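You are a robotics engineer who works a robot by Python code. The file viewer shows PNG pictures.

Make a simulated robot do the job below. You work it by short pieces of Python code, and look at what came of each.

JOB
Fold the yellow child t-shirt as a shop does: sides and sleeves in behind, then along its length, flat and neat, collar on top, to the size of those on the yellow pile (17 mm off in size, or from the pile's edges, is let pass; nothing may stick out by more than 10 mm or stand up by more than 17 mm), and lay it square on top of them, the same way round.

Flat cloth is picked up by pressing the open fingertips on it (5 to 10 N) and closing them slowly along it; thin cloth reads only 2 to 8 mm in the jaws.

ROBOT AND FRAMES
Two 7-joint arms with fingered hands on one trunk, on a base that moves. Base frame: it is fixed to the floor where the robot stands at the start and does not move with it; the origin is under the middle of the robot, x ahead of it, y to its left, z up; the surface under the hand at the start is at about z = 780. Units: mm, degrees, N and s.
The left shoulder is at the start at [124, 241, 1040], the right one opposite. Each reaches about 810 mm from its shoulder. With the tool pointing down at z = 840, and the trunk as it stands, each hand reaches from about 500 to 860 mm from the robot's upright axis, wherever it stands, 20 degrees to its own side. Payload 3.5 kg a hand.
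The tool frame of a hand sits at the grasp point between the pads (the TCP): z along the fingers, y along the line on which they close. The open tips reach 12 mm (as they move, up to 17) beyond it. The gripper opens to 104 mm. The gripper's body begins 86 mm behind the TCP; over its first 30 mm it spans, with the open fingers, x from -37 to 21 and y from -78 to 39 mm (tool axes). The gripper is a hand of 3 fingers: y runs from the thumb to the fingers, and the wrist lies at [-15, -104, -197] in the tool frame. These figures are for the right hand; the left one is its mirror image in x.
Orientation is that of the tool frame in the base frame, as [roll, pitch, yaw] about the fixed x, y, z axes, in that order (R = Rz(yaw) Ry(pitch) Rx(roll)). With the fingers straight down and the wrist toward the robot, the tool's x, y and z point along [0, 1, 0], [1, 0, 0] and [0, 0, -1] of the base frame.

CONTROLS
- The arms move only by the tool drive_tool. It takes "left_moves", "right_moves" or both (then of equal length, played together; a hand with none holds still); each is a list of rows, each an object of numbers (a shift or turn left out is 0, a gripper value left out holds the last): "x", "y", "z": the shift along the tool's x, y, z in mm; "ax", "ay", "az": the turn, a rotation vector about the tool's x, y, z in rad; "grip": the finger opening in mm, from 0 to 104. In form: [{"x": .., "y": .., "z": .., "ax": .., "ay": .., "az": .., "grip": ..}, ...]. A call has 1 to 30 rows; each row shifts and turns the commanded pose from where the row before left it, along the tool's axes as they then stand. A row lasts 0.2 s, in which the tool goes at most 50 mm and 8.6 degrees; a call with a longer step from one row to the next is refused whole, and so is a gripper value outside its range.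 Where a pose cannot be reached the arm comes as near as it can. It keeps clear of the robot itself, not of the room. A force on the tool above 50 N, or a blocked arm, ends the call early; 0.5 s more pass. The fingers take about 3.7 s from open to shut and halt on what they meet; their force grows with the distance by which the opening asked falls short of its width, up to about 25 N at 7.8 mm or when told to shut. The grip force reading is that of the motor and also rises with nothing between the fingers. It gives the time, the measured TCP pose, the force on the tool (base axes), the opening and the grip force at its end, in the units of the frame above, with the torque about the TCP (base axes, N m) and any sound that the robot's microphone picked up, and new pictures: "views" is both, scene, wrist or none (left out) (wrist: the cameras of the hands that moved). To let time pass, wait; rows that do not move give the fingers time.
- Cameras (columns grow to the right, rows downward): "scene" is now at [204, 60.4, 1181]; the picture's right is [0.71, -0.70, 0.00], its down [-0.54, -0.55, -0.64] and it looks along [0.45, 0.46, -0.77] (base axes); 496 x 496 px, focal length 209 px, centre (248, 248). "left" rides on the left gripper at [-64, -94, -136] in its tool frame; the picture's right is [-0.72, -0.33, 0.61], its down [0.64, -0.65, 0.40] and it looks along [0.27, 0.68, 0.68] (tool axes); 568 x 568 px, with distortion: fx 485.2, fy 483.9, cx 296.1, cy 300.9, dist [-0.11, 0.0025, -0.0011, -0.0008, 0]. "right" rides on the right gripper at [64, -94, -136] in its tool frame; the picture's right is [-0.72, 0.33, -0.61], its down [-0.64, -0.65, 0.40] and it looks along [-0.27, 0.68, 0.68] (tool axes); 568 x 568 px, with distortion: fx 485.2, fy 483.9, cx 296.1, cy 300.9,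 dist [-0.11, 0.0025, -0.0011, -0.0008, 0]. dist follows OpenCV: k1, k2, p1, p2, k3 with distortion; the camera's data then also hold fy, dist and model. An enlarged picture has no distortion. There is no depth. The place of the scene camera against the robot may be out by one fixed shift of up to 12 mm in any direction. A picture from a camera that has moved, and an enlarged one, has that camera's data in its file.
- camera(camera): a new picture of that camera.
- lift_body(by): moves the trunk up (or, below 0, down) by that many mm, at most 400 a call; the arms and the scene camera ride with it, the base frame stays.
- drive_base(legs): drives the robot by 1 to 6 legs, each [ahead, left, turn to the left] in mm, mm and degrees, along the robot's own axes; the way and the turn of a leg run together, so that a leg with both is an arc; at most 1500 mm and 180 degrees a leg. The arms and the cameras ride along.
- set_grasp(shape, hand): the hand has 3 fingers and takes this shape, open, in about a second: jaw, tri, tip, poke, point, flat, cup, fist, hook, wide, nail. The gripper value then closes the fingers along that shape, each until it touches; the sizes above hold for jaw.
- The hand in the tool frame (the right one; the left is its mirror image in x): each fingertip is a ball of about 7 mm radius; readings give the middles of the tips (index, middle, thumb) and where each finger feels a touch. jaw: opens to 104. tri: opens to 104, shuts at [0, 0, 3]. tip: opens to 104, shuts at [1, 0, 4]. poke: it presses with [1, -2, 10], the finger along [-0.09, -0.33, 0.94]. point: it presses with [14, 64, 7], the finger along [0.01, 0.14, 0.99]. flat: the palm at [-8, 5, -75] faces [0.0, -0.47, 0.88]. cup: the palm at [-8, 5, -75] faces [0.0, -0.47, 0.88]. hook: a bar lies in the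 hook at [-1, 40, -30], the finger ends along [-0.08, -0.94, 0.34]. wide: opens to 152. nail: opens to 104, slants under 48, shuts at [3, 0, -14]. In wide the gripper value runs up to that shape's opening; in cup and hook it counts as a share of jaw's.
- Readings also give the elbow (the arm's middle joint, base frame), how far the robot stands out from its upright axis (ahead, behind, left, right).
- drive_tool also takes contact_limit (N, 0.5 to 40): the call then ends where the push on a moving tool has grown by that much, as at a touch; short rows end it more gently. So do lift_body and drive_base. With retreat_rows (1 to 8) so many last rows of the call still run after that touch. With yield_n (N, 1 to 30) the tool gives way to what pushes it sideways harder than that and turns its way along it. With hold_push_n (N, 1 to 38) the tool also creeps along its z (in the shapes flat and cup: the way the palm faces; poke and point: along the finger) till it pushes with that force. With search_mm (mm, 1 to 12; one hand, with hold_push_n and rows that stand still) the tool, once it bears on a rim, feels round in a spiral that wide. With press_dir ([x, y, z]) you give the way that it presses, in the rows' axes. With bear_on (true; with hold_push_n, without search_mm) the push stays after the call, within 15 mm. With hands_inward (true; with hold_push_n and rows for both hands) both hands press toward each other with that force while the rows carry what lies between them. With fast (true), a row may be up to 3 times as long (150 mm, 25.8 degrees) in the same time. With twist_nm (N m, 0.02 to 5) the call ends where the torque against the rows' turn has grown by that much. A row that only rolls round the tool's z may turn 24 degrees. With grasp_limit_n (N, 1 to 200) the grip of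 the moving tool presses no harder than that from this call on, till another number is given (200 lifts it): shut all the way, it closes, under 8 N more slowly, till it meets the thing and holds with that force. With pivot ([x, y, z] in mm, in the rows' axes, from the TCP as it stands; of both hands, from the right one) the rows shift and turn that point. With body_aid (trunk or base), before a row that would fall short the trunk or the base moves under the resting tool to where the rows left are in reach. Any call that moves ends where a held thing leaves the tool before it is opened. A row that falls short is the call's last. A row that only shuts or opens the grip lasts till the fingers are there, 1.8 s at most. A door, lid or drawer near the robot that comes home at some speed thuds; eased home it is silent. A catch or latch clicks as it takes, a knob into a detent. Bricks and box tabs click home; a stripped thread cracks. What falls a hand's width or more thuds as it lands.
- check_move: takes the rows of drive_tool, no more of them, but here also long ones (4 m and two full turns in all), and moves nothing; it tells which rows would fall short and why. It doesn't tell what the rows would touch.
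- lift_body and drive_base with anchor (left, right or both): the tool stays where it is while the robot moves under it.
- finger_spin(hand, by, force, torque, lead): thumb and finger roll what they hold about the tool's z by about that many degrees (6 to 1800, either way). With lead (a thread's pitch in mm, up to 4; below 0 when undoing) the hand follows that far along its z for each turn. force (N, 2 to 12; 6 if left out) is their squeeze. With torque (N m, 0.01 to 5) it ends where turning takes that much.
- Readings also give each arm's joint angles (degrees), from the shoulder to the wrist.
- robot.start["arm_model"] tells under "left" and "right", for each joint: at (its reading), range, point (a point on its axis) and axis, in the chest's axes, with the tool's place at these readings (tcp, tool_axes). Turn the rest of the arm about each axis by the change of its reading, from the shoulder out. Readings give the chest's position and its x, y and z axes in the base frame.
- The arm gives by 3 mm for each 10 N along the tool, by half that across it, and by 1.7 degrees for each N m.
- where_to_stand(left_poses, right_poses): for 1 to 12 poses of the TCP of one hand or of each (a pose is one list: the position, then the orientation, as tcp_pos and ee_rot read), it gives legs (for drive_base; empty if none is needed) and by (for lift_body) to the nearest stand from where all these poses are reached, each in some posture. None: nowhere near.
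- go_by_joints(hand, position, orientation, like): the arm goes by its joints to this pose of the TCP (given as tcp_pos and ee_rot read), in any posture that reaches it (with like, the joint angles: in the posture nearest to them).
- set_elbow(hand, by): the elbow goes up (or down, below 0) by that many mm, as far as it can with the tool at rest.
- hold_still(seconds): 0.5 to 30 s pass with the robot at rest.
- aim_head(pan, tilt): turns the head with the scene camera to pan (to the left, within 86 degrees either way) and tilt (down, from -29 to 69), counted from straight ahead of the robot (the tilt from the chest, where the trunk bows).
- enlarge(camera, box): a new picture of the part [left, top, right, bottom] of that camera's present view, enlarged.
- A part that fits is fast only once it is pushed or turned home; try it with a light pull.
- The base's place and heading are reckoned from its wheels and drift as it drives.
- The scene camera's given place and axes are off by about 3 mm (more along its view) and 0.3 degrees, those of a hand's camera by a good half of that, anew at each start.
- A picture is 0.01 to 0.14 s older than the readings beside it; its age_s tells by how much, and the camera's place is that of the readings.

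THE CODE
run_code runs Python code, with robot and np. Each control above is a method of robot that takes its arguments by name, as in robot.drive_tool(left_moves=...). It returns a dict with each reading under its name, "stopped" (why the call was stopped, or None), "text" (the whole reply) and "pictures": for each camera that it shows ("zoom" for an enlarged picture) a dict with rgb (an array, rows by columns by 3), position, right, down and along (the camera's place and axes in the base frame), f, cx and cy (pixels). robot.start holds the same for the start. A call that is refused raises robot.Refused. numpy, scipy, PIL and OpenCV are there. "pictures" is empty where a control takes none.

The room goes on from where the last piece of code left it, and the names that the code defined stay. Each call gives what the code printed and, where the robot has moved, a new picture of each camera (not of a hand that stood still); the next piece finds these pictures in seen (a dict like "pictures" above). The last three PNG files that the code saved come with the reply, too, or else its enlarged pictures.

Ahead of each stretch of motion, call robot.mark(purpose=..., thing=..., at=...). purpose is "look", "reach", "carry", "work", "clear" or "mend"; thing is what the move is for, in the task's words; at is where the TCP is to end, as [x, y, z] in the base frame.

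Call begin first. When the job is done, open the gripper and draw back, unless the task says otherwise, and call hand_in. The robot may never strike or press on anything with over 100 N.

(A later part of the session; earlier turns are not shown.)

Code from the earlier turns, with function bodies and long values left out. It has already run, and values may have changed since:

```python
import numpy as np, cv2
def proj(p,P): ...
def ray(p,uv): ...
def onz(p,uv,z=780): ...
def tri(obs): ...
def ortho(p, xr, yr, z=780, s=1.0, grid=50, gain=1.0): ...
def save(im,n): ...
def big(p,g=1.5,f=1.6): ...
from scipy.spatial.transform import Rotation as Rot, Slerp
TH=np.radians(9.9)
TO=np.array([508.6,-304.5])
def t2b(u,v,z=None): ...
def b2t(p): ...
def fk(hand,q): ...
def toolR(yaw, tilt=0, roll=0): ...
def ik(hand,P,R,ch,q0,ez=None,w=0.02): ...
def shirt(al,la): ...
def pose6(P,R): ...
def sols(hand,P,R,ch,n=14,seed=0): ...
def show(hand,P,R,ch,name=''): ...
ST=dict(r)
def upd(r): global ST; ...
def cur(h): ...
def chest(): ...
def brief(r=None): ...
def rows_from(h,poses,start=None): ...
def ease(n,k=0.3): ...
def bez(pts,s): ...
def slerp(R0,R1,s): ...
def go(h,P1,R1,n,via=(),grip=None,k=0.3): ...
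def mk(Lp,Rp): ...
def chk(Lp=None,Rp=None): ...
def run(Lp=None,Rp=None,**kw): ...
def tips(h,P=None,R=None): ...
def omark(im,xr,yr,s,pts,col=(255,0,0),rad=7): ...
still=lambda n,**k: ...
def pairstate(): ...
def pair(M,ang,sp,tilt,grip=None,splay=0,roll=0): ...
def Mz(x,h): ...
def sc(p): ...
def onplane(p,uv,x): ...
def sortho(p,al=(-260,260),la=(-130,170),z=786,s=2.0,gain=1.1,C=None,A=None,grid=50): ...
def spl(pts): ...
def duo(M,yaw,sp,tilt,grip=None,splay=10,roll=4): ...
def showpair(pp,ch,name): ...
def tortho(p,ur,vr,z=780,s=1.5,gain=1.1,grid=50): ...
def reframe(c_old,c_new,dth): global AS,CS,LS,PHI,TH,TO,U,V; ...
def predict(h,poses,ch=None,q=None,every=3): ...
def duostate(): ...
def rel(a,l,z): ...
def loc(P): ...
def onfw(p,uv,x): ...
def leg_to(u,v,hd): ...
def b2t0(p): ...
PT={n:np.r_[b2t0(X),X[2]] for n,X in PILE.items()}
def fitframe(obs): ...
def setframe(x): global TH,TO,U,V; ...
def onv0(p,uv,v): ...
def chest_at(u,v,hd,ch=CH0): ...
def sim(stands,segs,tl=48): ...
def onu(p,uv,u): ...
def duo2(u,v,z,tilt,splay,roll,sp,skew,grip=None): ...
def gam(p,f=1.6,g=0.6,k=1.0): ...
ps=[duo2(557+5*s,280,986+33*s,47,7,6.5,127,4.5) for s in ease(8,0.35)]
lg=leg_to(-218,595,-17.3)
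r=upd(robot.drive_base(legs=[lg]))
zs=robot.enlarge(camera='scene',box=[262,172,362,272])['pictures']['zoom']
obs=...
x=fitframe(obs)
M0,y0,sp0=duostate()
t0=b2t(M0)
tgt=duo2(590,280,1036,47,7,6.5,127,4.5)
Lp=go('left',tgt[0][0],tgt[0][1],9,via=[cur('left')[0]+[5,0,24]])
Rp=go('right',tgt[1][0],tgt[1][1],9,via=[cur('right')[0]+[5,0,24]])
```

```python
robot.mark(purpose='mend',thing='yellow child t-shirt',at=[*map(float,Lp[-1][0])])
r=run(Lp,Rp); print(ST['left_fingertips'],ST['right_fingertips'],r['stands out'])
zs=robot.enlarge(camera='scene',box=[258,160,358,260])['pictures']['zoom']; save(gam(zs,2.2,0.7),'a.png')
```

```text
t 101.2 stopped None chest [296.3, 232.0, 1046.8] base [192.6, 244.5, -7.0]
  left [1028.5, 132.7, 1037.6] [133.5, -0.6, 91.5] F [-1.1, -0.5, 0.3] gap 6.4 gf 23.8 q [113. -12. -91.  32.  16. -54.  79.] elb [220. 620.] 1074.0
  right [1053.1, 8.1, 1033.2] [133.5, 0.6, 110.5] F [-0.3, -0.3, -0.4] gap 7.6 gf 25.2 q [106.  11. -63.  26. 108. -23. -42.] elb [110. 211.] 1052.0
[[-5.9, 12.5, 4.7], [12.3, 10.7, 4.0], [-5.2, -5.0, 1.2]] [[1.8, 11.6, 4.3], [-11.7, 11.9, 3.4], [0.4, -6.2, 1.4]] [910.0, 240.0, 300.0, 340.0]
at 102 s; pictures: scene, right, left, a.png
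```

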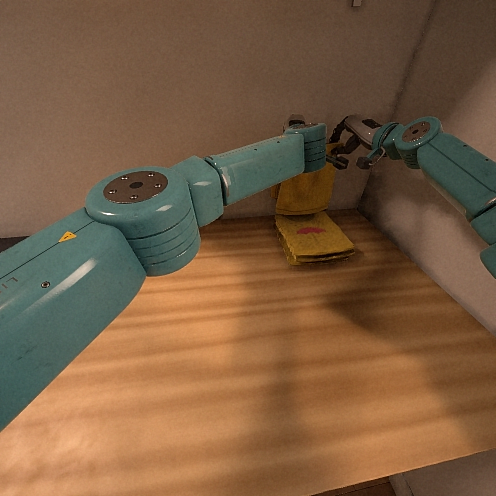

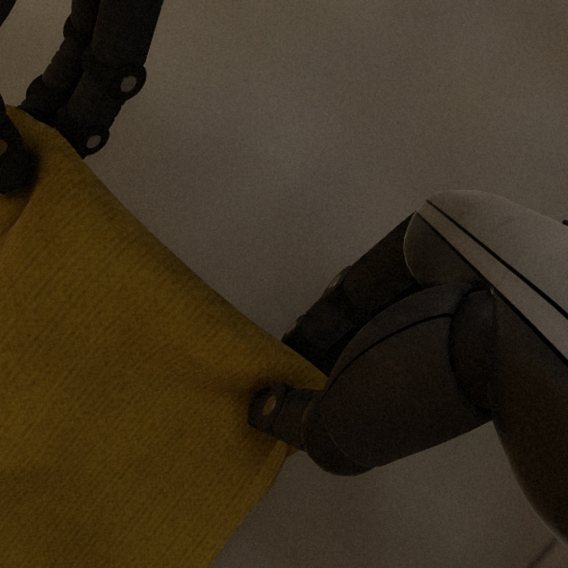

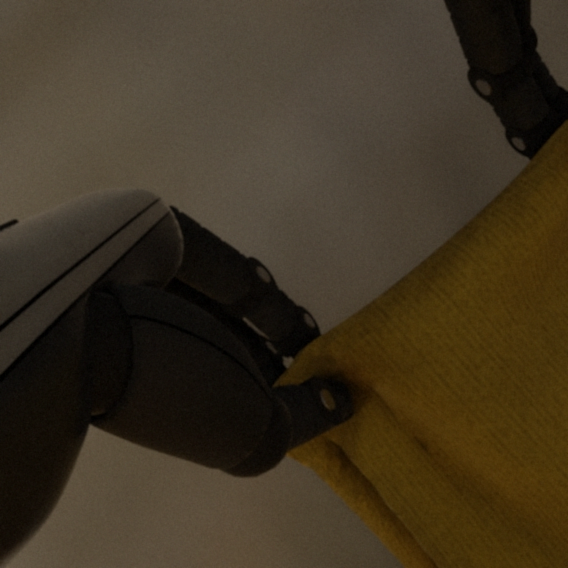

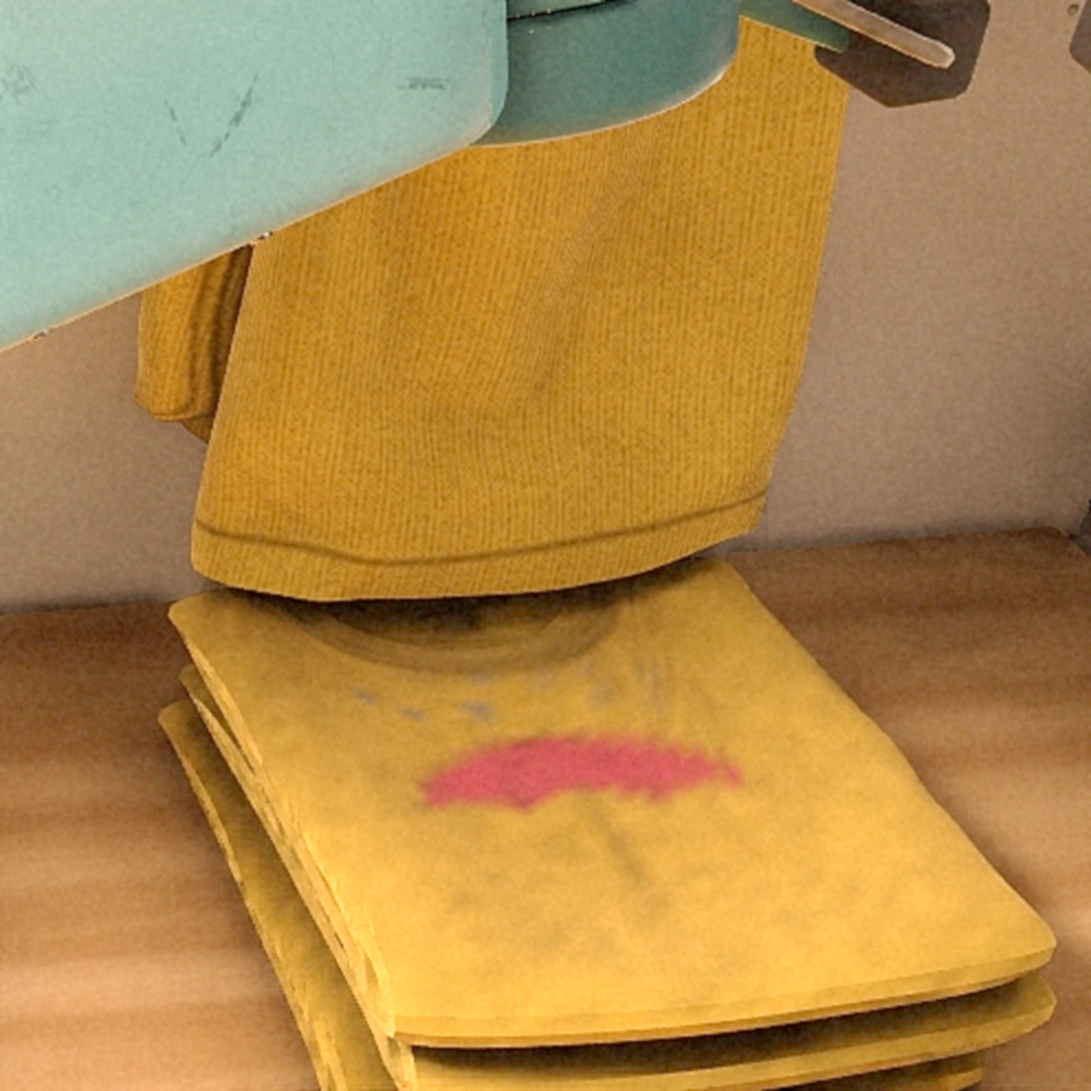

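```python
for n,uv in dict(cL=(192,565),low=(330,600),mid=(480,596),r=(640,572),cR=(757,530),backL=(137,400)).items():
    print(n,[onu(zs,np.array(uv)/2.2,u) for u in(565,580,595,610,660)])
print(b2t(cur('left')[0]),b2t(cur('right')[0]))
zs2=robot.enlarge(camera='scene',box=[258,172,341,255])['pictures']['zoom']; save(gam(zs2,2.6,0.55)[420:800],'a.png')
```

```text
cL [array([565. , 366.4, 865.5]), array([580. , 361.7, 856.4]), array([595. , 356.9, 847.4]), array([610. , 352.1, 838.3]), array([660. , 336.3, 808. ])]
low [array([565. , 323.7, 849.9]), array([580. , 317.8, 840.4]), array([595. , 311.8, 830.9]), array([610. , 305.9, 821.4]), array([660. , 286.1, 789.8])]
mid [array([565. , 277.5, 846.9]), array([580. , 270.3, 837.3]), array([595. , 263.1, 827.7]), array([610. , 255.9, 818.1]), array([660. , 231.9, 786.2])]
r [array([565. , 228.5, 850.4]), array([580., 220., 841.]), array([595. , 211.4, 831.5]), array([610. , 202.9, 822. ]), array([660. , 174.5, 790.3])]
cR [array([565. , 194.5, 861.5]), array([580. , 185.1, 852.3]), array([595. , 175.6, 843.1]), array([610. , 166.2, 833.9]), array([660. , 134.6, 803.3])]
backL [array([565. , 386.2, 918. ]), array([580. , 382. , 910.3]), array([595. , 377.8, 902.7]), array([610. , 373.6, 895. ]), array([660. , 359.5, 869.5])]
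[588.8 343.5] [591.5 216.5]
at 102 s; pictures: a.png
```

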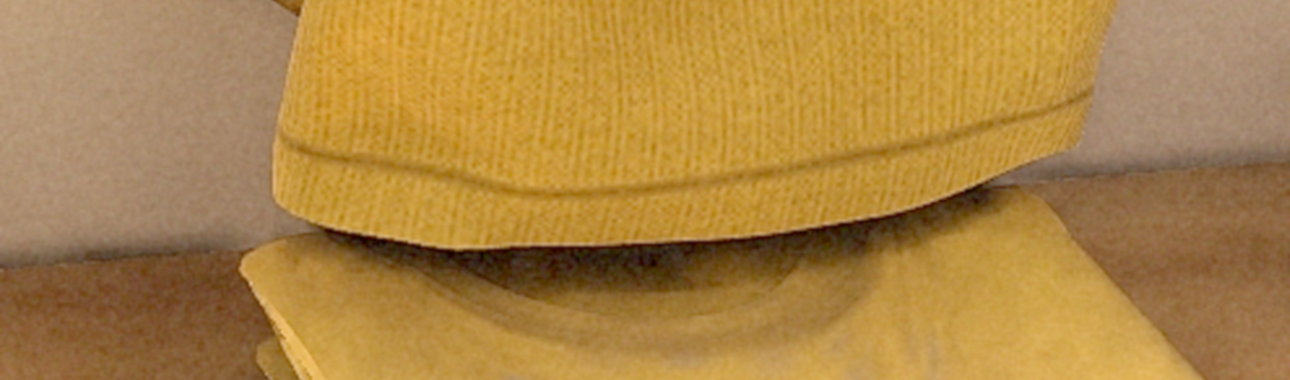

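```python
robot.mark(purpose='carry',thing='yellow child t-shirt',at=[*map(float,cur('left')[0])])
r=upd(robot.lift_body(by=-15,anchor='both')); brief(r); print(r['chest axes'],r['trunk travel left (down, up)'],r['stands out']); print(r['text'][:200])
```

```text
t 102.6 stopped None chest [302.5, 231.1, 1032.2] base [192.6, 244.5, -7.0]
  left [1027.9, 131.9, 1038.9] [133.4, -0.6, 91.5] F [-1.0, -0.3, 0.2] gap 6.4 gf 24.8 q [116. -11. -91.  36.  18. -56.  79.] elb [230. 625.] 1069.0
  right [1053.3, 8.1, 1033.9] [133.5, 0.7, 110.4] F [0.1, -1.0, -1.2] gap 7.6 gf 24.5 q [110.  14. -70.  32. 106. -22. -33.] elb [110. 196.] 1045.0
[[0.9445, -0.1179, -0.3066], [0.1239, 0.9923, 0.0], [0.3042, -0.038, 0.9518]] [-126.0, 628.0] [910.0, 240.0, 300.0, 360.0]
clock: 102.6
left_tcp_pos: [1027.9, 131.9, 1038.9]
left_ee_rot: [133.4, -0.6, 91.5]
left_contact_force: [-1.0, -0.3, 0.2]
left_ft_torque: [0.02, 0.03, -0.15]
left_finger_gap: 6.4
left_grip_force: 24.8
at 103 s; pictures: scene
```

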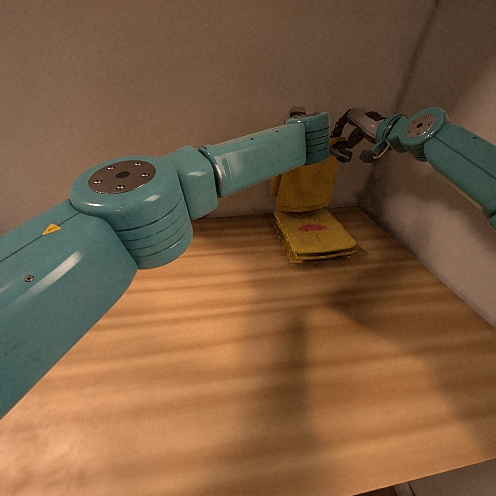

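```python
M0,y0,sp0=duostate(); t0=b2t(M0)
for uu,tl in ((612,57),(616,60)):
    ps=[duo2(*bez([(t0[0],t0[1],M0[2]),(t0[0]+4,280,1047),(uu,280,1040)],s),47+(tl-47)*s,7,6.5,127,4.5) for s in ease(9,0.35)]
    Lp,Rp=zip(*ps); chk(Lp,Rp); predict('left',Lp,every=9);q=predict('right',Rp,every=9)
```

```text
left_moves max step 4.4 mm 1.5 deg
right_moves max step 4.3 mm 1.5 deg
every row is in reach
left fingertips at the last pose, as now bent (base frame): [[1061.0, 130.0, 1049.0], [1060.0, 149.0, 1049.0], [1049.0, 132.0, 1036.0]]
right fingertips at the last pose, as now bent (base frame): [[1083.0, 17.0, 1045.0], [1086.0, 5.0, 1045.0], [1072.0, 11.0, 1032.0]]
  left 8 [114. -14. -97.  27.   7. -50.  89.] err 0 elb [221. 609.] 1053
  right 8 [107.   3. -42.  11. 123. -23. -81.] err 2 elb [128. 243.] 1044
left_moves max step 5.2 mm 1.9 deg
right_moves max step 5.1 mm 1.9 deg
right hand would fall short: row 8 (row 8: the arm is stretched; short by 4.0 mm and 1.0 degrees; the last pose is in reach with the trunk moved by -50.0 mm; with body_aid the robot looks for a place from which the rows are in reach)
left fingertips at the last pose, as now bent (base frame): [[1064.0, 131.0, 1049.0], [1063.0, 149.0, 1050.0], [1053.0, 133.0, 1037.0]]
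right fingertips at the last pose, as now bent (base frame): [[1087.0, 18.0, 1045.0], [1090.0, 5.0, 1046.0], [1077.0, 11.0, 1032.0]]
  left 8 [113. -15. -99.  24.   3. -48.  93.] err 0 elb [218. 605.] 1047
  right 8 [106.   3. -35.  11. 126. -23. -90.] err 5 elb [129. 244.] 1038
at 103 s; pictures: scene
```

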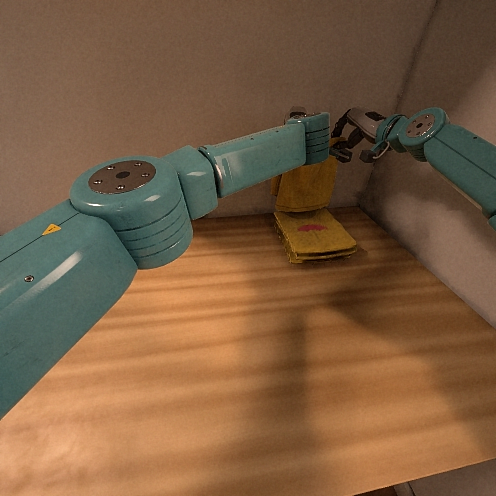

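```python
ps=[duo2(*bez([(t0[0],t0[1],M0[2]),(t0[0]+4,280,1047),(609,281,1040)],s),47+10*s,7,6.5,127,4.5) for s in ease(9,0.35)]
Lp,Rp=zip(*ps)
robot.mark(purpose='carry',thing='yellow child t-shirt',at=[*map(float,Lp[-1][0])])
r=run(Lp,Rp); print(ST['left_fingertips'],ST['right_fingertips'],r['stands out'])
zs=robot.enlarge(camera='scene',box=[258,160,358,260])['pictures']['zoom']; save(gam(zs,2.2,0.7),'a.png')
```

```text
t 106.1 stopped None chest [302.7, 231.1, 1032.1] base [192.6, 244.5, -7.0]
  left [1046.9, 137.2, 1041.5] [123.8, -2.2, 91.9] F [-1.2, -0.5, 0.7] gap 6.4 gf 24.6 q [114. -12. -96.  31.   6. -52.  88.] elb [227. 617.] 1054.0
  right [1071.4, 12.0, 1038.0] [123.8, 2.5, 110.7] F [-0.4, -0.2, -1.1] gap 7.6 gf 25.5 q [105.   6. -44.  17. 119. -22. -74.] elb [125. 232.] 1034.0
[[-5.9, 12.5, 4.7], [12.3, 10.7, 4.0], [-5.2, -5.0, 1.2]] [[1.8, 11.6, 4.3], [-11.7, 11.9, 3.4], [0.4, -6.2, 1.4]] [930.0, 240.0, 300.0, 320.0]
at 106 s; pictures: scene, right, left, a.png
```

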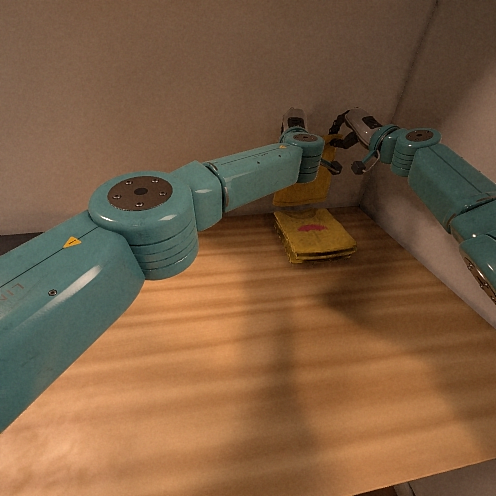

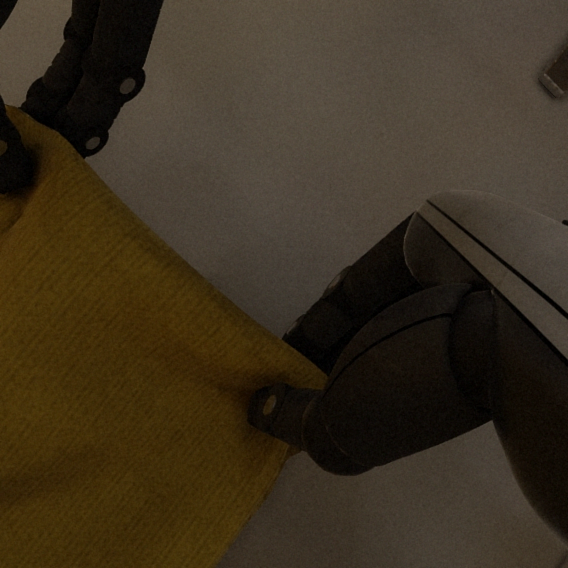

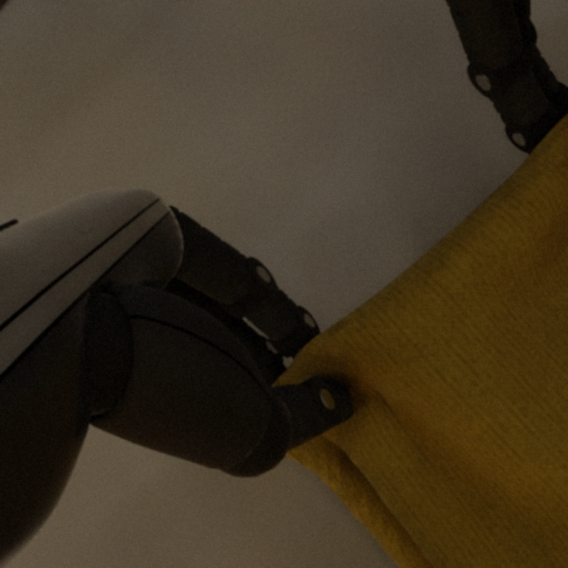

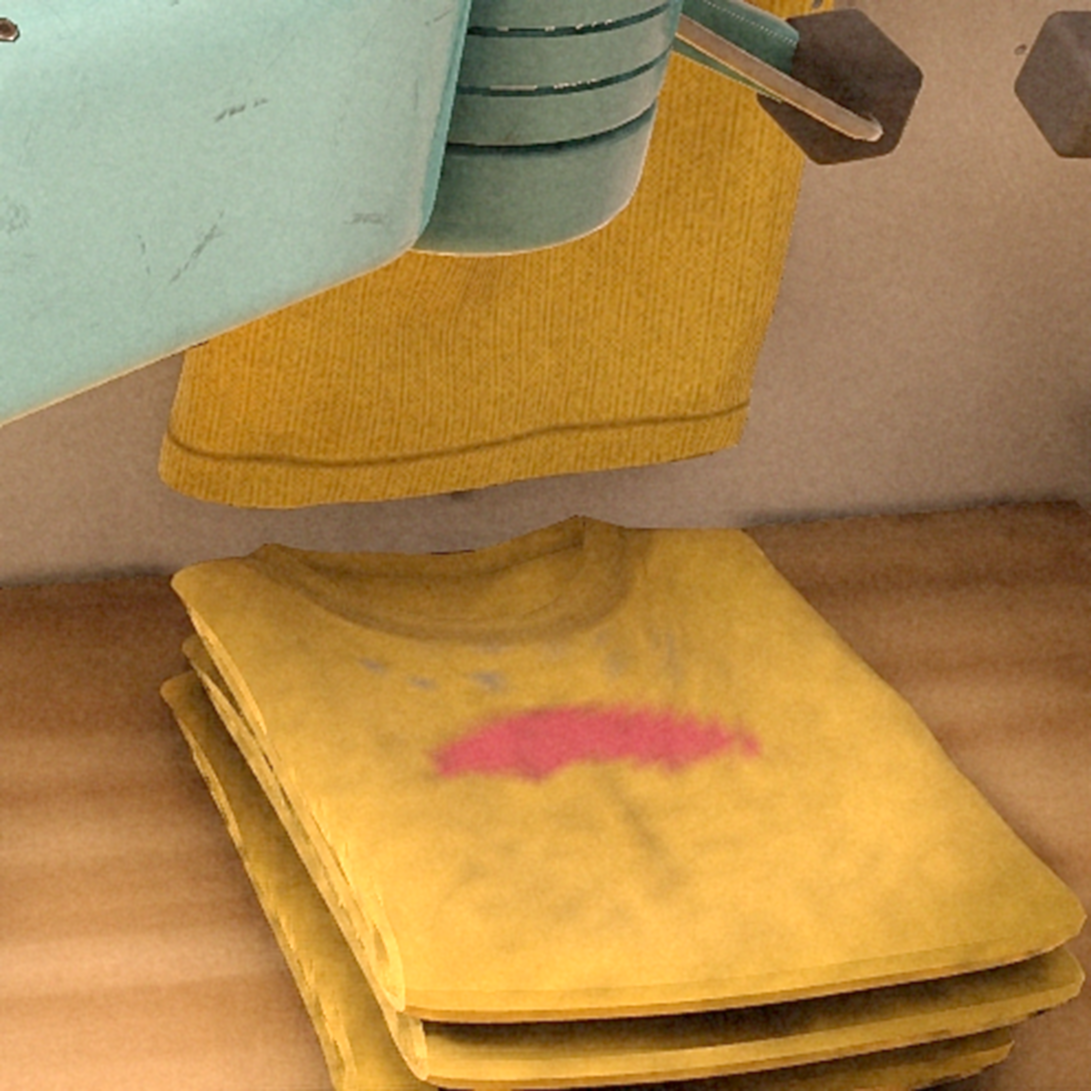

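```python
for n,uv in dict(cL=(159,475),low=(270,507),mid=(440,492),r=(600,465),cR=(738,443)).items():
    print(n,[onu(zs,np.array(uv)/2.2,u) for u in(585,600,615,630)])
CH1=(Rot.from_euler('z',7.0,degrees=True).apply(np.array(ST['chest position'])-[*ST['robot x, y, heading'][:2],0]),Rot.from_euler('z',7.0,degrees=True).as_matrix()@chest()[1])
print(CH1)
def arcpt(th,c,uh=606,zh=838): return (uh-c*np.sin(np.radians(th)),zh+c*np.cos(np.radians(th)))
for th,c in ((0,190),(10,188),(20,185),(30,182),(45,180),(60,181),(75,185),(83,187)): print(th,np.round(arcpt(th,c)))
qs={h:np.array(ST[h+'_joint angles']) for h in('left','right')}
for ch,seg in ((chest(),[(609,1030,57),(573,1023,55),(543,1012,53),(515,996,51),(500,985,50)]),(chest_at(-285,640,-21,CH1),[(515,996,51),(479,965,50),(449,928,50),(427,886,50),(420,860,50)])):
    print('stand')
    for uu,zz_,t in seg:
        pp=duo2(uu,277,zz_,t,7,6.5,127,4.5); o=''
        for h,p in zip(('left','right'),pp):
            qs[h],e,pts=ik(h,p[0],p[1],ch,qs[h]); o+=' %s j4 %.0f e%.0f elbz %.0f'%(h,qs[h][3],e,pts[3][2])
        print('  ',uu,o,qs['right'].round(),'R elb',b2t(pts[3]).round())
```

```text
cL [array([585. , 372.4, 872.7]), array([600. , 367.9, 864.4]), array([615. , 363.5, 856.1]), array([630. , 359. , 847.9])]
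low [array([585. , 338.6, 859.7]), array([600. , 333.2, 851. ]), array([615. , 327.9, 842.4]), array([630. , 322.5, 833.8])]
mid [array([585. , 287.7, 860.1]), array([600. , 281. , 851.5]), array([615. , 274.3, 842.9]), array([630. , 267.6, 834.3])]
r [array([585. , 239.8, 864.8]), array([600. , 231.8, 856.3]), array([615. , 223.9, 847.8]), array([630. , 215.9, 839.3])]
cR [array([585. , 198.1, 868.4]), array([600., 189., 860.]), array([615. , 179.9, 851.6]), array([630. , 170.8, 843.2])]
(array([ 110.9,    0.1, 1032.1]), array([[ 1. ,  0. ,  0.3],
       [-0. ,  1. , -0. ],
       [-0.3,  0. ,  1. ]]))
0 [ 606. 1028.]
10 [ 573. 1023.]
20 [ 543. 1012.]
30 [515. 996.]
45 [479. 965.]
60 [449. 928.]
75 [427. 886.]
83 [420. 861.]
stand
   609  left j4 28 e0 elbz 1047 right j4 17 e0 elbz 1028 [104.   6. -42.  17. 120. -22. -77.] R elb [125. 232.]
   573  left j4 49 e0 elbz 1055 right j4 50 e0 elbz 985 [ 96.  21. -53.  50.  82. -16. -23.] R elb [ 88. 163.]
   543  left j4 59 e0 elbz 1056 right j4 64 e0 elbz 960 [ 91.  26. -49.  64.  63. -22.  -5.] R elb [ 66. 141.]
   515  left j4 67 e0 elbz 1053 right j4 74 e0 elbz 941 [ 85.  30. -46.  74.  55. -26.   3.] R elb [ 45. 126.]
   500  left j4 71 e0 elbz 1049 right j4 79 e0 elbz 931 [ 83.  33. -44.  79.  52. -28.   6.] R elb [ 33. 119.]
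stand
   515  left j4 33 e0 elbz 1041 right j4 11 e13 elbz 1032 [105.   3. -36.  11. 110. -28. -74.] R elb [ 33. 263.]
   479  left j4 50 e0 elbz 1032 right j4 42 e0 elbz 971 [ 94.  17. -50.  42.  98. -21. -45.] R elb [ -3. 203.]
   449  left j4 59 e0 elbz 1015 right j4 57 e0 elbz 941 [ 87.  25. -55.  57.  91. -16. -32.] R elb [-37. 172.]
   427  left j4 62 e0 elbz 993 right j4 64 e0 elbz 915 [ 81.  29. -55.  64.  89. -12. -30.] R elb [-60. 161.]
   420  left j4 62 e0 elbz 978 right j4 65 e0 elbz 897 [ 76.  29. -52.  65.  93. -11. -38.] R elb [-68. 165.]
at 106 s; pictures: none, as the robot has not moved
```

```python
f=spl([(609,281,1040),(608,283,1033),(602,284,1027.5),(590,284,1025),(578,283,1023.5)])
ps=[duo2(*f(s),57-2*s,7,6.5,127,4.5) for s in ease(10,0.3)]
Lp,Rp=zip(*ps)
robot.mark(purpose='carry',thing='yellow child t-shirt',at=[*map(float,Lp[-1][0])])
r=run(Lp,Rp)
zs=robot.enlarge(camera='scene',box=[258,160,358,260])['pictures']['zoom']; save(gam(zs,2.2,0.7),'a.png')
```

```text
t 108.9 stopped None chest [302.7, 231.2, 1032.1] base [192.6, 244.5, -7.0]
  left [1016.2, 133.9, 1026.0] [125.1, -2.1, 91.7] F [-0.3, -0.2, 0.4] gap 6.4 gf 25.0 q [112.  -6. -92.  49.   3. -64.  88.] elb [246. 648.] 1048.0
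  right [1041.0, 9.2, 1021.0] [125.4, 1.5, 110.6] F [0.2, 0.2, -1.3] gap 7.6 gf 24.8 q [104.  23. -75.  49. 105.  -7. -28.] elb [ 87. 158.] 1017.0
at 109 s; pictures: scene, right, left, a.png
```

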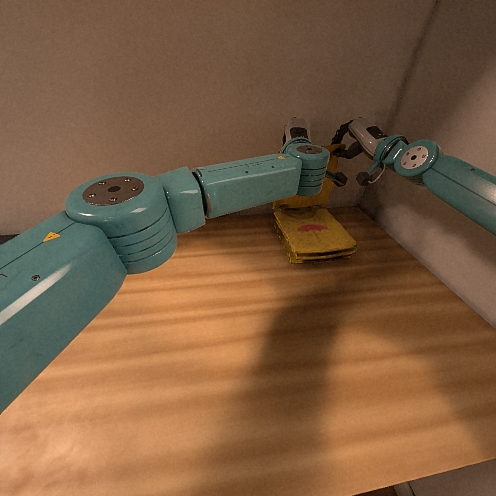

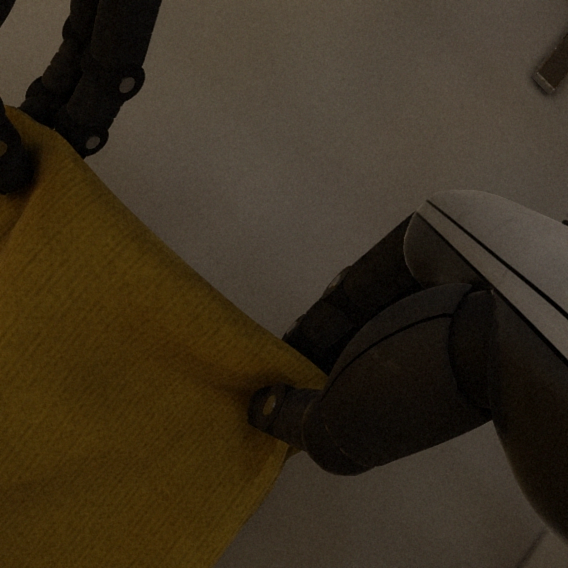

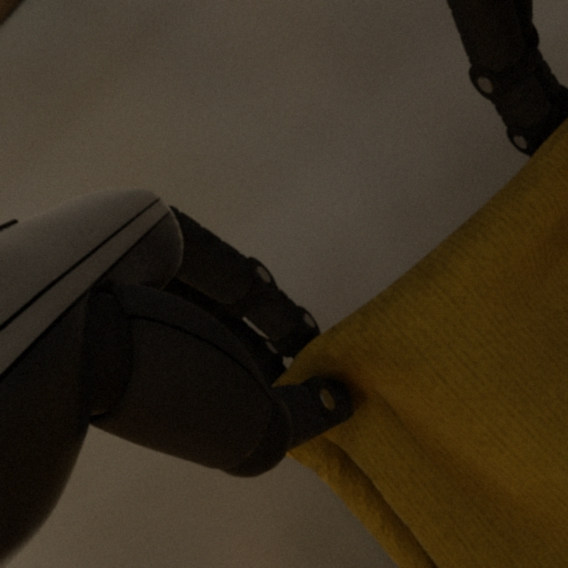

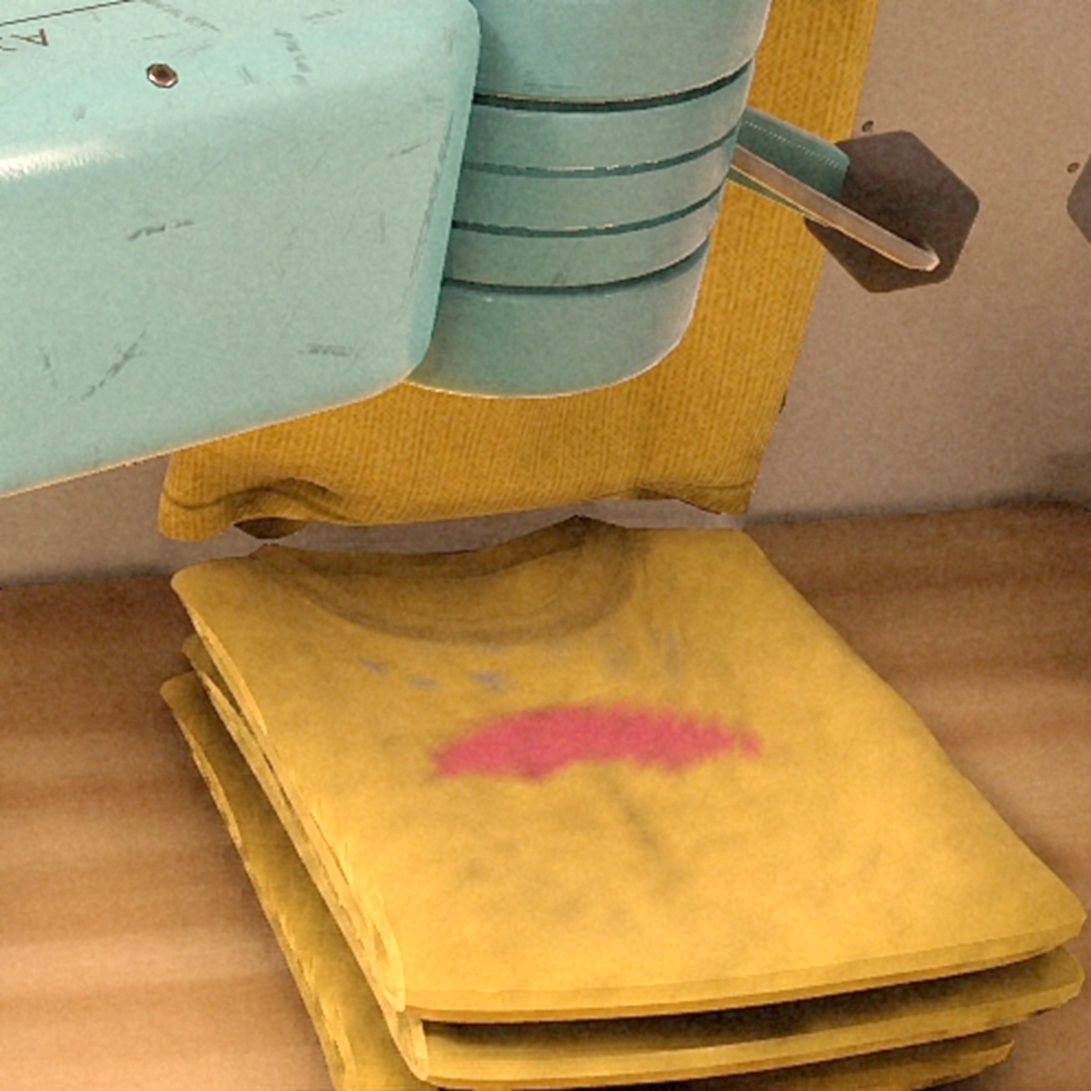

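```python
f=spl([(578,283,1023.5),(543,282,1011.5),(520,281,998.5),(503,280,986.5)])
ps=[duo2(*f(s),55-5*s,7,6.5,127,4.5) for s in ease(11,0.3)]
Lp,Rp=zip(*ps); q=predict('right',Rp,every=4)
robot.mark(purpose='carry',thing='yellow child t-shirt',at=[*map(float,Lp[-1][0])])
r=run(Lp,Rp); print(ST['left_fingertips'],ST['right_fingertips'],r['stands out'])
zs=robot.enlarge(camera='scene',box=[258,160,368,270])['pictures']['zoom']; save(gam(zs,2.0,0.7),'a.png')
qs={h:np.array(ST[h+'_joint angles']) for h in('left','right')}
for st in ((-285,640,-21),(-280,650,-21)):
    ch=chest_at(*st,CH1); print(st)
    for uu,zz_,t in [(503,986,50),(479,965,50),(449,928,50),(427,886,50),(420,862,50),(375,870,50)]:
        pp=duo2(uu,277,zz_,t,7,6.5,127,4.5); o=''
        for h,p in zip(('left','right'),pp):
            qs[h],e,pts=ik(h,p[0],p[1],ch,qs[h]); o+=' %s j4 %.0f e%.0f elbz %.0f'%(h,qs[h][3],e,pts[3][2])
        print('  ',uu,o,qs['right'].round(),'R elb',b2t(pts[3]).round())
```

```text
right 3 [ 120.   29. -109.   61.  121.    7.  -17.] err 0 elb [ 63. 132.] 1073
  right 7 [ 128.   33. -123.   74.  134.   14.  -22.] err 0 elb [ 39. 116.] 1102
  right 10 [ 130.   35. -127.   79.  137.   16.  -23.] err 0 elb [ 30. 110.] 1109
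t 111.6 stopped None chest [302.6, 231.1, 1032.3] base [192.6, 244.5, -7.0]
  left [941.4, 117.0, 988.7] [130.6, -1.3, 91.7] F [-0.5, 0.3, 0.8] gap 6.4 gf 24.5 q [110.  -2. -91.  71.   6. -81.  88.] elb [256. 666.] 1038.0
  right [968.3, -6.9, 985.0] [130.4, 1.5, 110.4] F [0.1, 0.0, -0.8] gap 7.6 gf 25.2 q [ 132.   34. -129.   79.  136.   17.  -21.] elb [ 30. 114.] 1115.0
[[-5.9, 12.5, 4.7], [12.3, 10.7, 4.0], [-5.2, -5.0, 1.2]] [[1.8, 11.6, 4.3], [-11.7, 11.9, 3.4], [0.4, -6.2, 1.4]] [830.0, 240.0, 300.0, 470.0]
(-285, 640, -21)
   503  left j4 40 e0 elbz 1034 right j4 14 e1 elbz 1036 [ 114.    4. -145.   14.   58.   27.   84.] R elb [ 31. 256.]
   479  left j4 50 e0 elbz 1024 right j4 42 e0 elbz 1060 [ 118.   18. -124.   42.   63.   16.   53.] R elb [ -3. 198.]
   449  left j4 59 e0 elbz 1005 right j4 57 e0 elbz 1023 [ 109.   29. -104.   57.   68.    8.   28.] R elb [-35. 156.]
   427  left j4 62 e0 elbz 983 right j4 64 e0 elbz 972 [ 96.  34. -86.  64.  65.   4.  16.] R elb [-58. 142.]
   420  left j4 62 e0 elbz 970 right j4 65 e0 elbz 954 [ 91.  34. -83.  65.  65.   4.  13.] R elb [-64. 142.]
   375  left j4 72 e0 elbz 972 right j4 81 e0 elbz 914 [ 78.  41. -62.  81.  51.  -7.  14.] R elb [-111.  125.]
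(-280, 650, -21)
   503  left j4 36 e0 elbz 1033 right j4 17 e0 elbz 1017 [101.   4. -24.  17.  93. -31. -68.] R elb [ 33. 260.]
   479  left j4 47 e0 elbz 1023 right j4 43 e0 elbz 952 [ 89.  13. -31.  43.  82. -29. -46.] R elb [  5. 225.]
   449  left j4 56 e0 elbz 1004 right j4 58 e0 elbz 908 [ 79.  19. -31.  58.  77. -28. -37.] R elb [-27. 206.]
   427  left j4 60 e0 elbz 981 right j4 64 e0 elbz 876 [ 72.  22. -31.  64.  77. -25. -38.] R elb [-52. 200.]
   420  left j4 59 e0 elbz 968 right j4 65 e0 elbz 864 [ 68.  22. -30.  65.  80. -24. -42.] R elb [-60. 202.]
   375  left j4 69 e0 elbz 971 right j4 81 e0 elbz 842 [ 60.  27. -26.  81.  68. -27. -28.] R elb [-101.  187.]
at 112 s; pictures: scene, right, left, a.png
```

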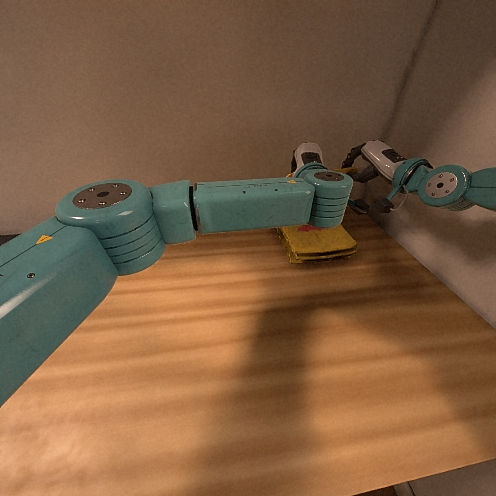

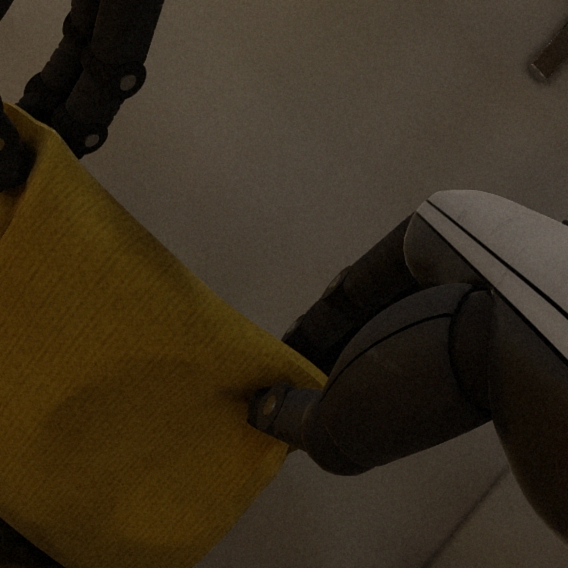

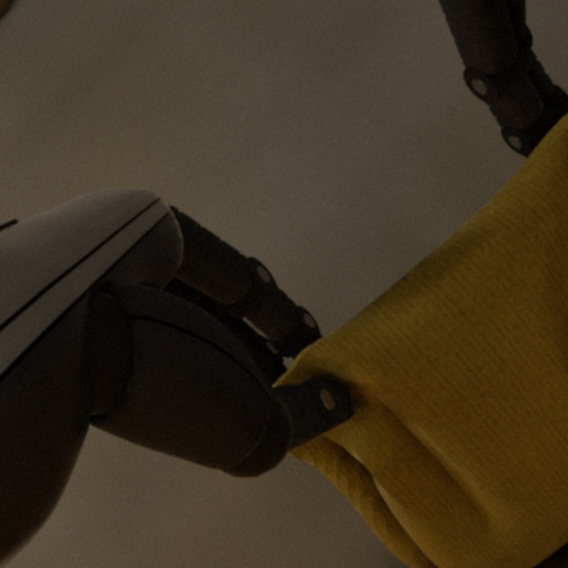

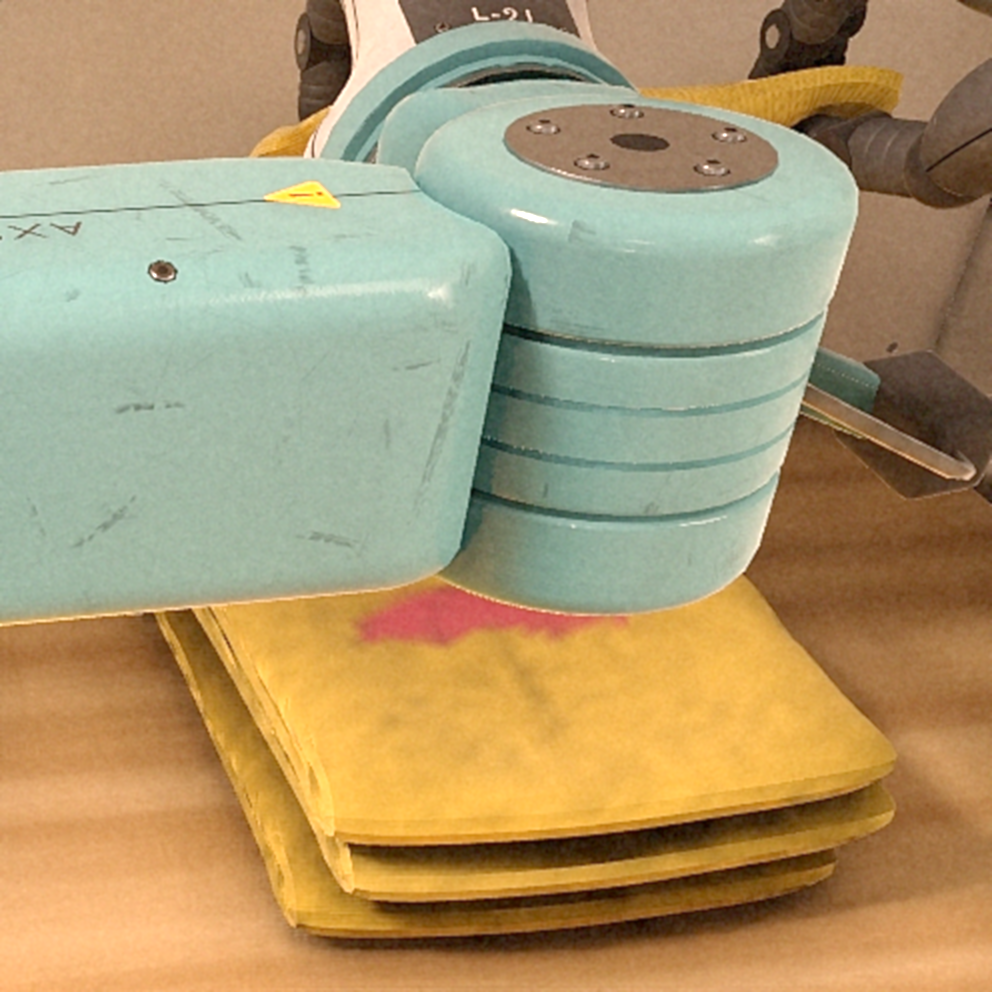

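```python
lg=leg_to(-277,643,-20.5); print(lg)
robot.mark(purpose='carry',thing='yellow child t-shirt',at=[*map(float,cur('left')[0])])
r=upd(robot.drive_base(legs=[lg],anchor='both')); brief(r); print(b2t(r['robot x, y, heading'][:2]),r['stands out'],ST['left_fingertips'],ST['right_fingertips'])
zs=robot.enlarge(camera='scene',box=[258,160,368,270])['pictures']['zoom']; save(gam(zs,2.0,0.7),'a.png')
```

```text
[-72.96482608232984, 22.8635768283033, -3.5586777847222617]
t 116.6 stopped None chest [234.4, 257.0, 1032.3] base [124.1, 277.0, -10.7]
  left [942.4, 115.0, 988.5] [131.0, -0.9, 91.5] F [-1.1, 0.2, 0.5] gap 6.4 gf 24.9 q [109. -10. -89.  42.   5. -64.  86.] elb [176. 644.] 1033.0
  right [969.8, -8.4, 985.0] [130.4, 1.2, 110.0] F [0.2, -0.3, -0.8] gap 7.6 gf 25.2 q [101.  14. -59.  33. 115. -21. -54.] elb [ 22. 219.] 1003.0
[-277.1  641.8] [910.0, 240.0, 300.0, 360.0] [[-5.9, 12.5, 4.7], [12.3, 10.7, 4.0], [-5.2, -5.0, 1.2]] [[1.8, 11.6, 4.3], [-11.7, 11.9, 3.4], [0.4, -6.2, 1.4]]
at 117 s; pictures: scene, a.png
```

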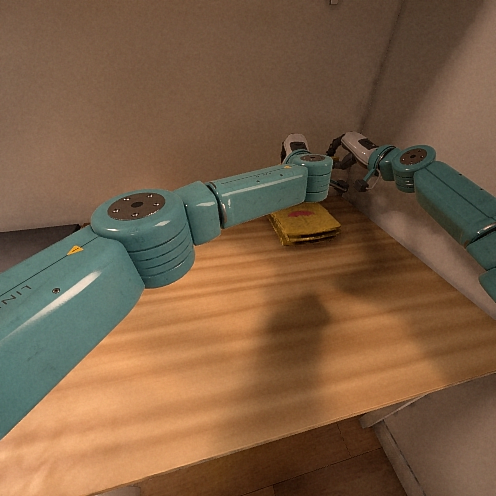

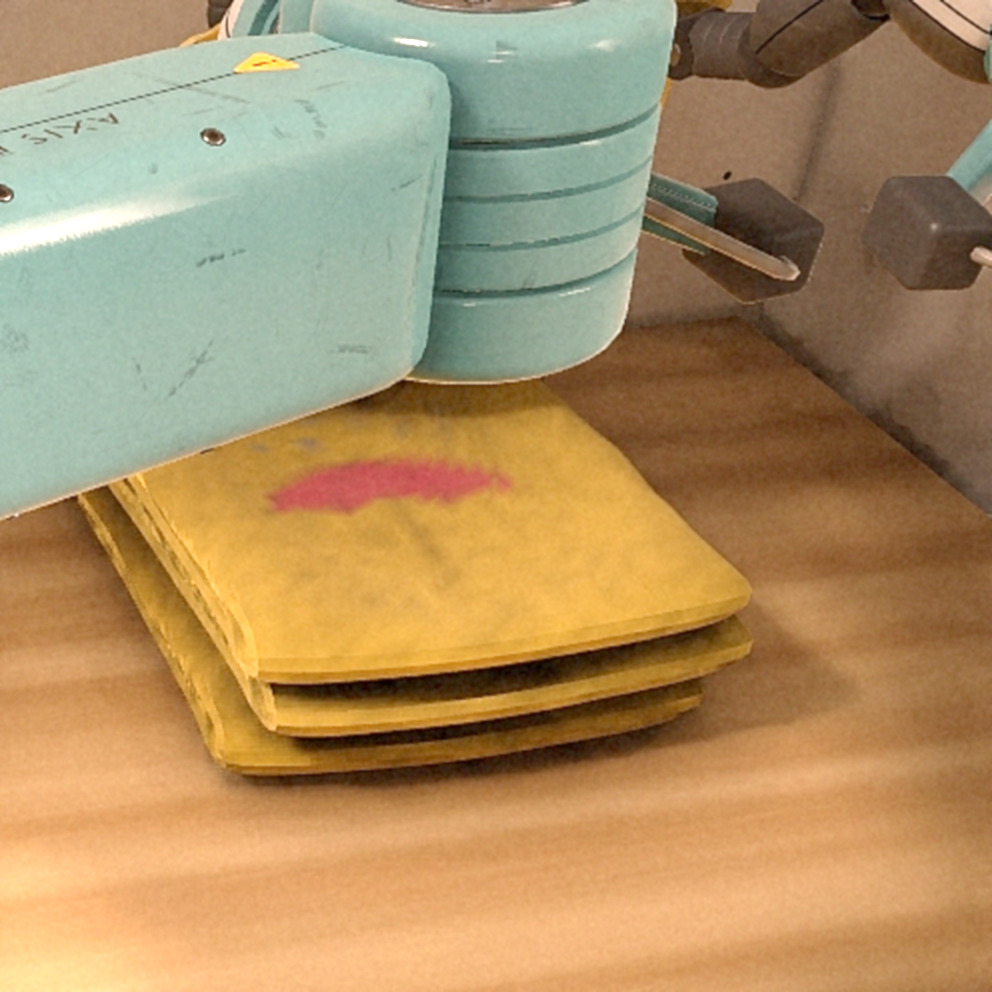

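```python
obs=[(zs,np.array(uv)/2.0,PT[n]) for n,uv in dict(topNL=(259,677),topNR=(751,594),botNL=(222,765),botNR=(700,699),midNL=(274,728),midNR=(752,646),umbR=(513,486),umbL=(268,501),drop=(308,446),tFR=(738,317)).items()]
print(TO,np.degrees(TH)); x=fitframe(obs); setframe(x); YP=np.degrees(TH)+1.2
M0,y0,sp0=duostate(); t0=b2t(M0); print(t0,M0[2],y0-np.degrees(TH))
f=spl([(t0[0],t0[1],M0[2]),(476,278,962),(447,276,925),(427,274,889),(418,272.5,867)])
ps=[duo2(*f(s),50+2*s,7,6.5,127,4.5) for s in ease(16,0.3)]
Lp,Rp=zip(*ps); chk(Lp,Rp); q=predict('right',Rp,every=4)
```

```text
[ 507.8 -307.3] 9.941322215277738
fit [ 506.1 -305.1] 9.702664240601058 res [-1.7 -0.7 -1.5  0.6  0.3 -0.1 -1.5  1.5 -0.3 -0.2 -1.5  0.9  1.2 -0.7  4.  -2.3  0.1 -0.5  1.   1.6]
[504.  277.5] 986.75 2.8163106593946825
left_moves max step 12.1 mm 0.6 deg
right_moves max step 11.8 mm 0.4 deg
every row is in reach
left fingertips at the last pose, as now bent (base frame): [[869.0, 89.0, 874.0], [868.0, 108.0, 874.0], [856.0, 91.0, 863.0]]
right fingertips at the last pose, as now bent (base frame): [[896.0, -22.0, 873.0], [899.0, -35.0, 873.0], [884.0, -29.0, 861.0]]
  right 3 [ 98.  23. -67.  48. 112. -14. -42.] err 0 elb [ -4. 181.] 988
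  right 7 [ 95.  32. -75.  61. 110.  -5. -34.] err 0 elb [-36. 149.] 975
  right 11 [ 88.  36. -72.  68. 108.  -2. -37.] err 0 elb [-60. 137.] 945
  right 15 [ 79.  35. -62.  69. 107.  -4. -44.] err 0 elb [-71. 142.] 913
at 117 s; pictures: scene
```

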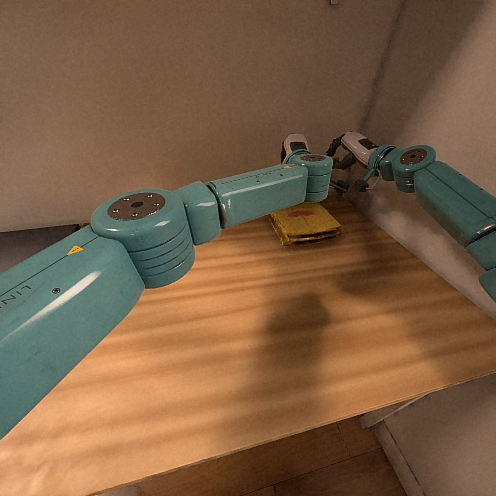

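```python
robot.mark(purpose='carry',thing='yellow child t-shirt',at=[*map(float,Lp[-1][0])])
r=run(Lp,Rp); print(ST['left_fingertips'],ST['right_fingertips'],r['stands out'])
zs=robot.enlarge(camera='scene',box=[258,165,358,265])['pictures']['zoom']; save(gam(zs,2.2,0.7),'a.png')
save(np.hstack([gam(r['pictures']['left'],1.3),gam(r['pictures']['right'],1.3)]),'b.png')
```

```text
t 120.0 stopped None chest [234.3, 257.0, 1032.6] base [124.0, 277.0, -10.7]
  left [858.3, 95.4, 867.2] [128.8, -1.7, 91.5] F [-0.4, 0.1, 1.2] gap 6.4 gf 25.1 q [ 94.  -8. -94.  61. -10. -82.  97.] elb [174. 655.] 956.0
  right [886.9, -27.8, 866.8] [128.7, 1.4, 110.5] F [-0.1, -0.5, -0.5] gap 7.6 gf 24.8 q [ 78.  34. -60.  69. 104.  -5. -42.] elb [-71. 144.] 911.0
[[-5.9, 12.5, 4.7], [12.3, 10.7, 4.0], [-5.2, -5.0, 1.2]] [[1.8, 11.6, 4.3], [-11.7, 11.9, 3.4], [0.4, -6.2, 1.4]] [830.0, 240.0, 300.0, 470.0]
Traceback (most recent call last):
  File "code68", line 5, in <module>
    save(np.hstack([gam(r['pictures']['left'],1.3),gam(r['pictures']['right'],1.3)]),'b.png')
                        ~~~~~~~~~~~~~^^^^^^^^
KeyError: 'left'
at 120 s; pictures: scene, right, left, a.png
```

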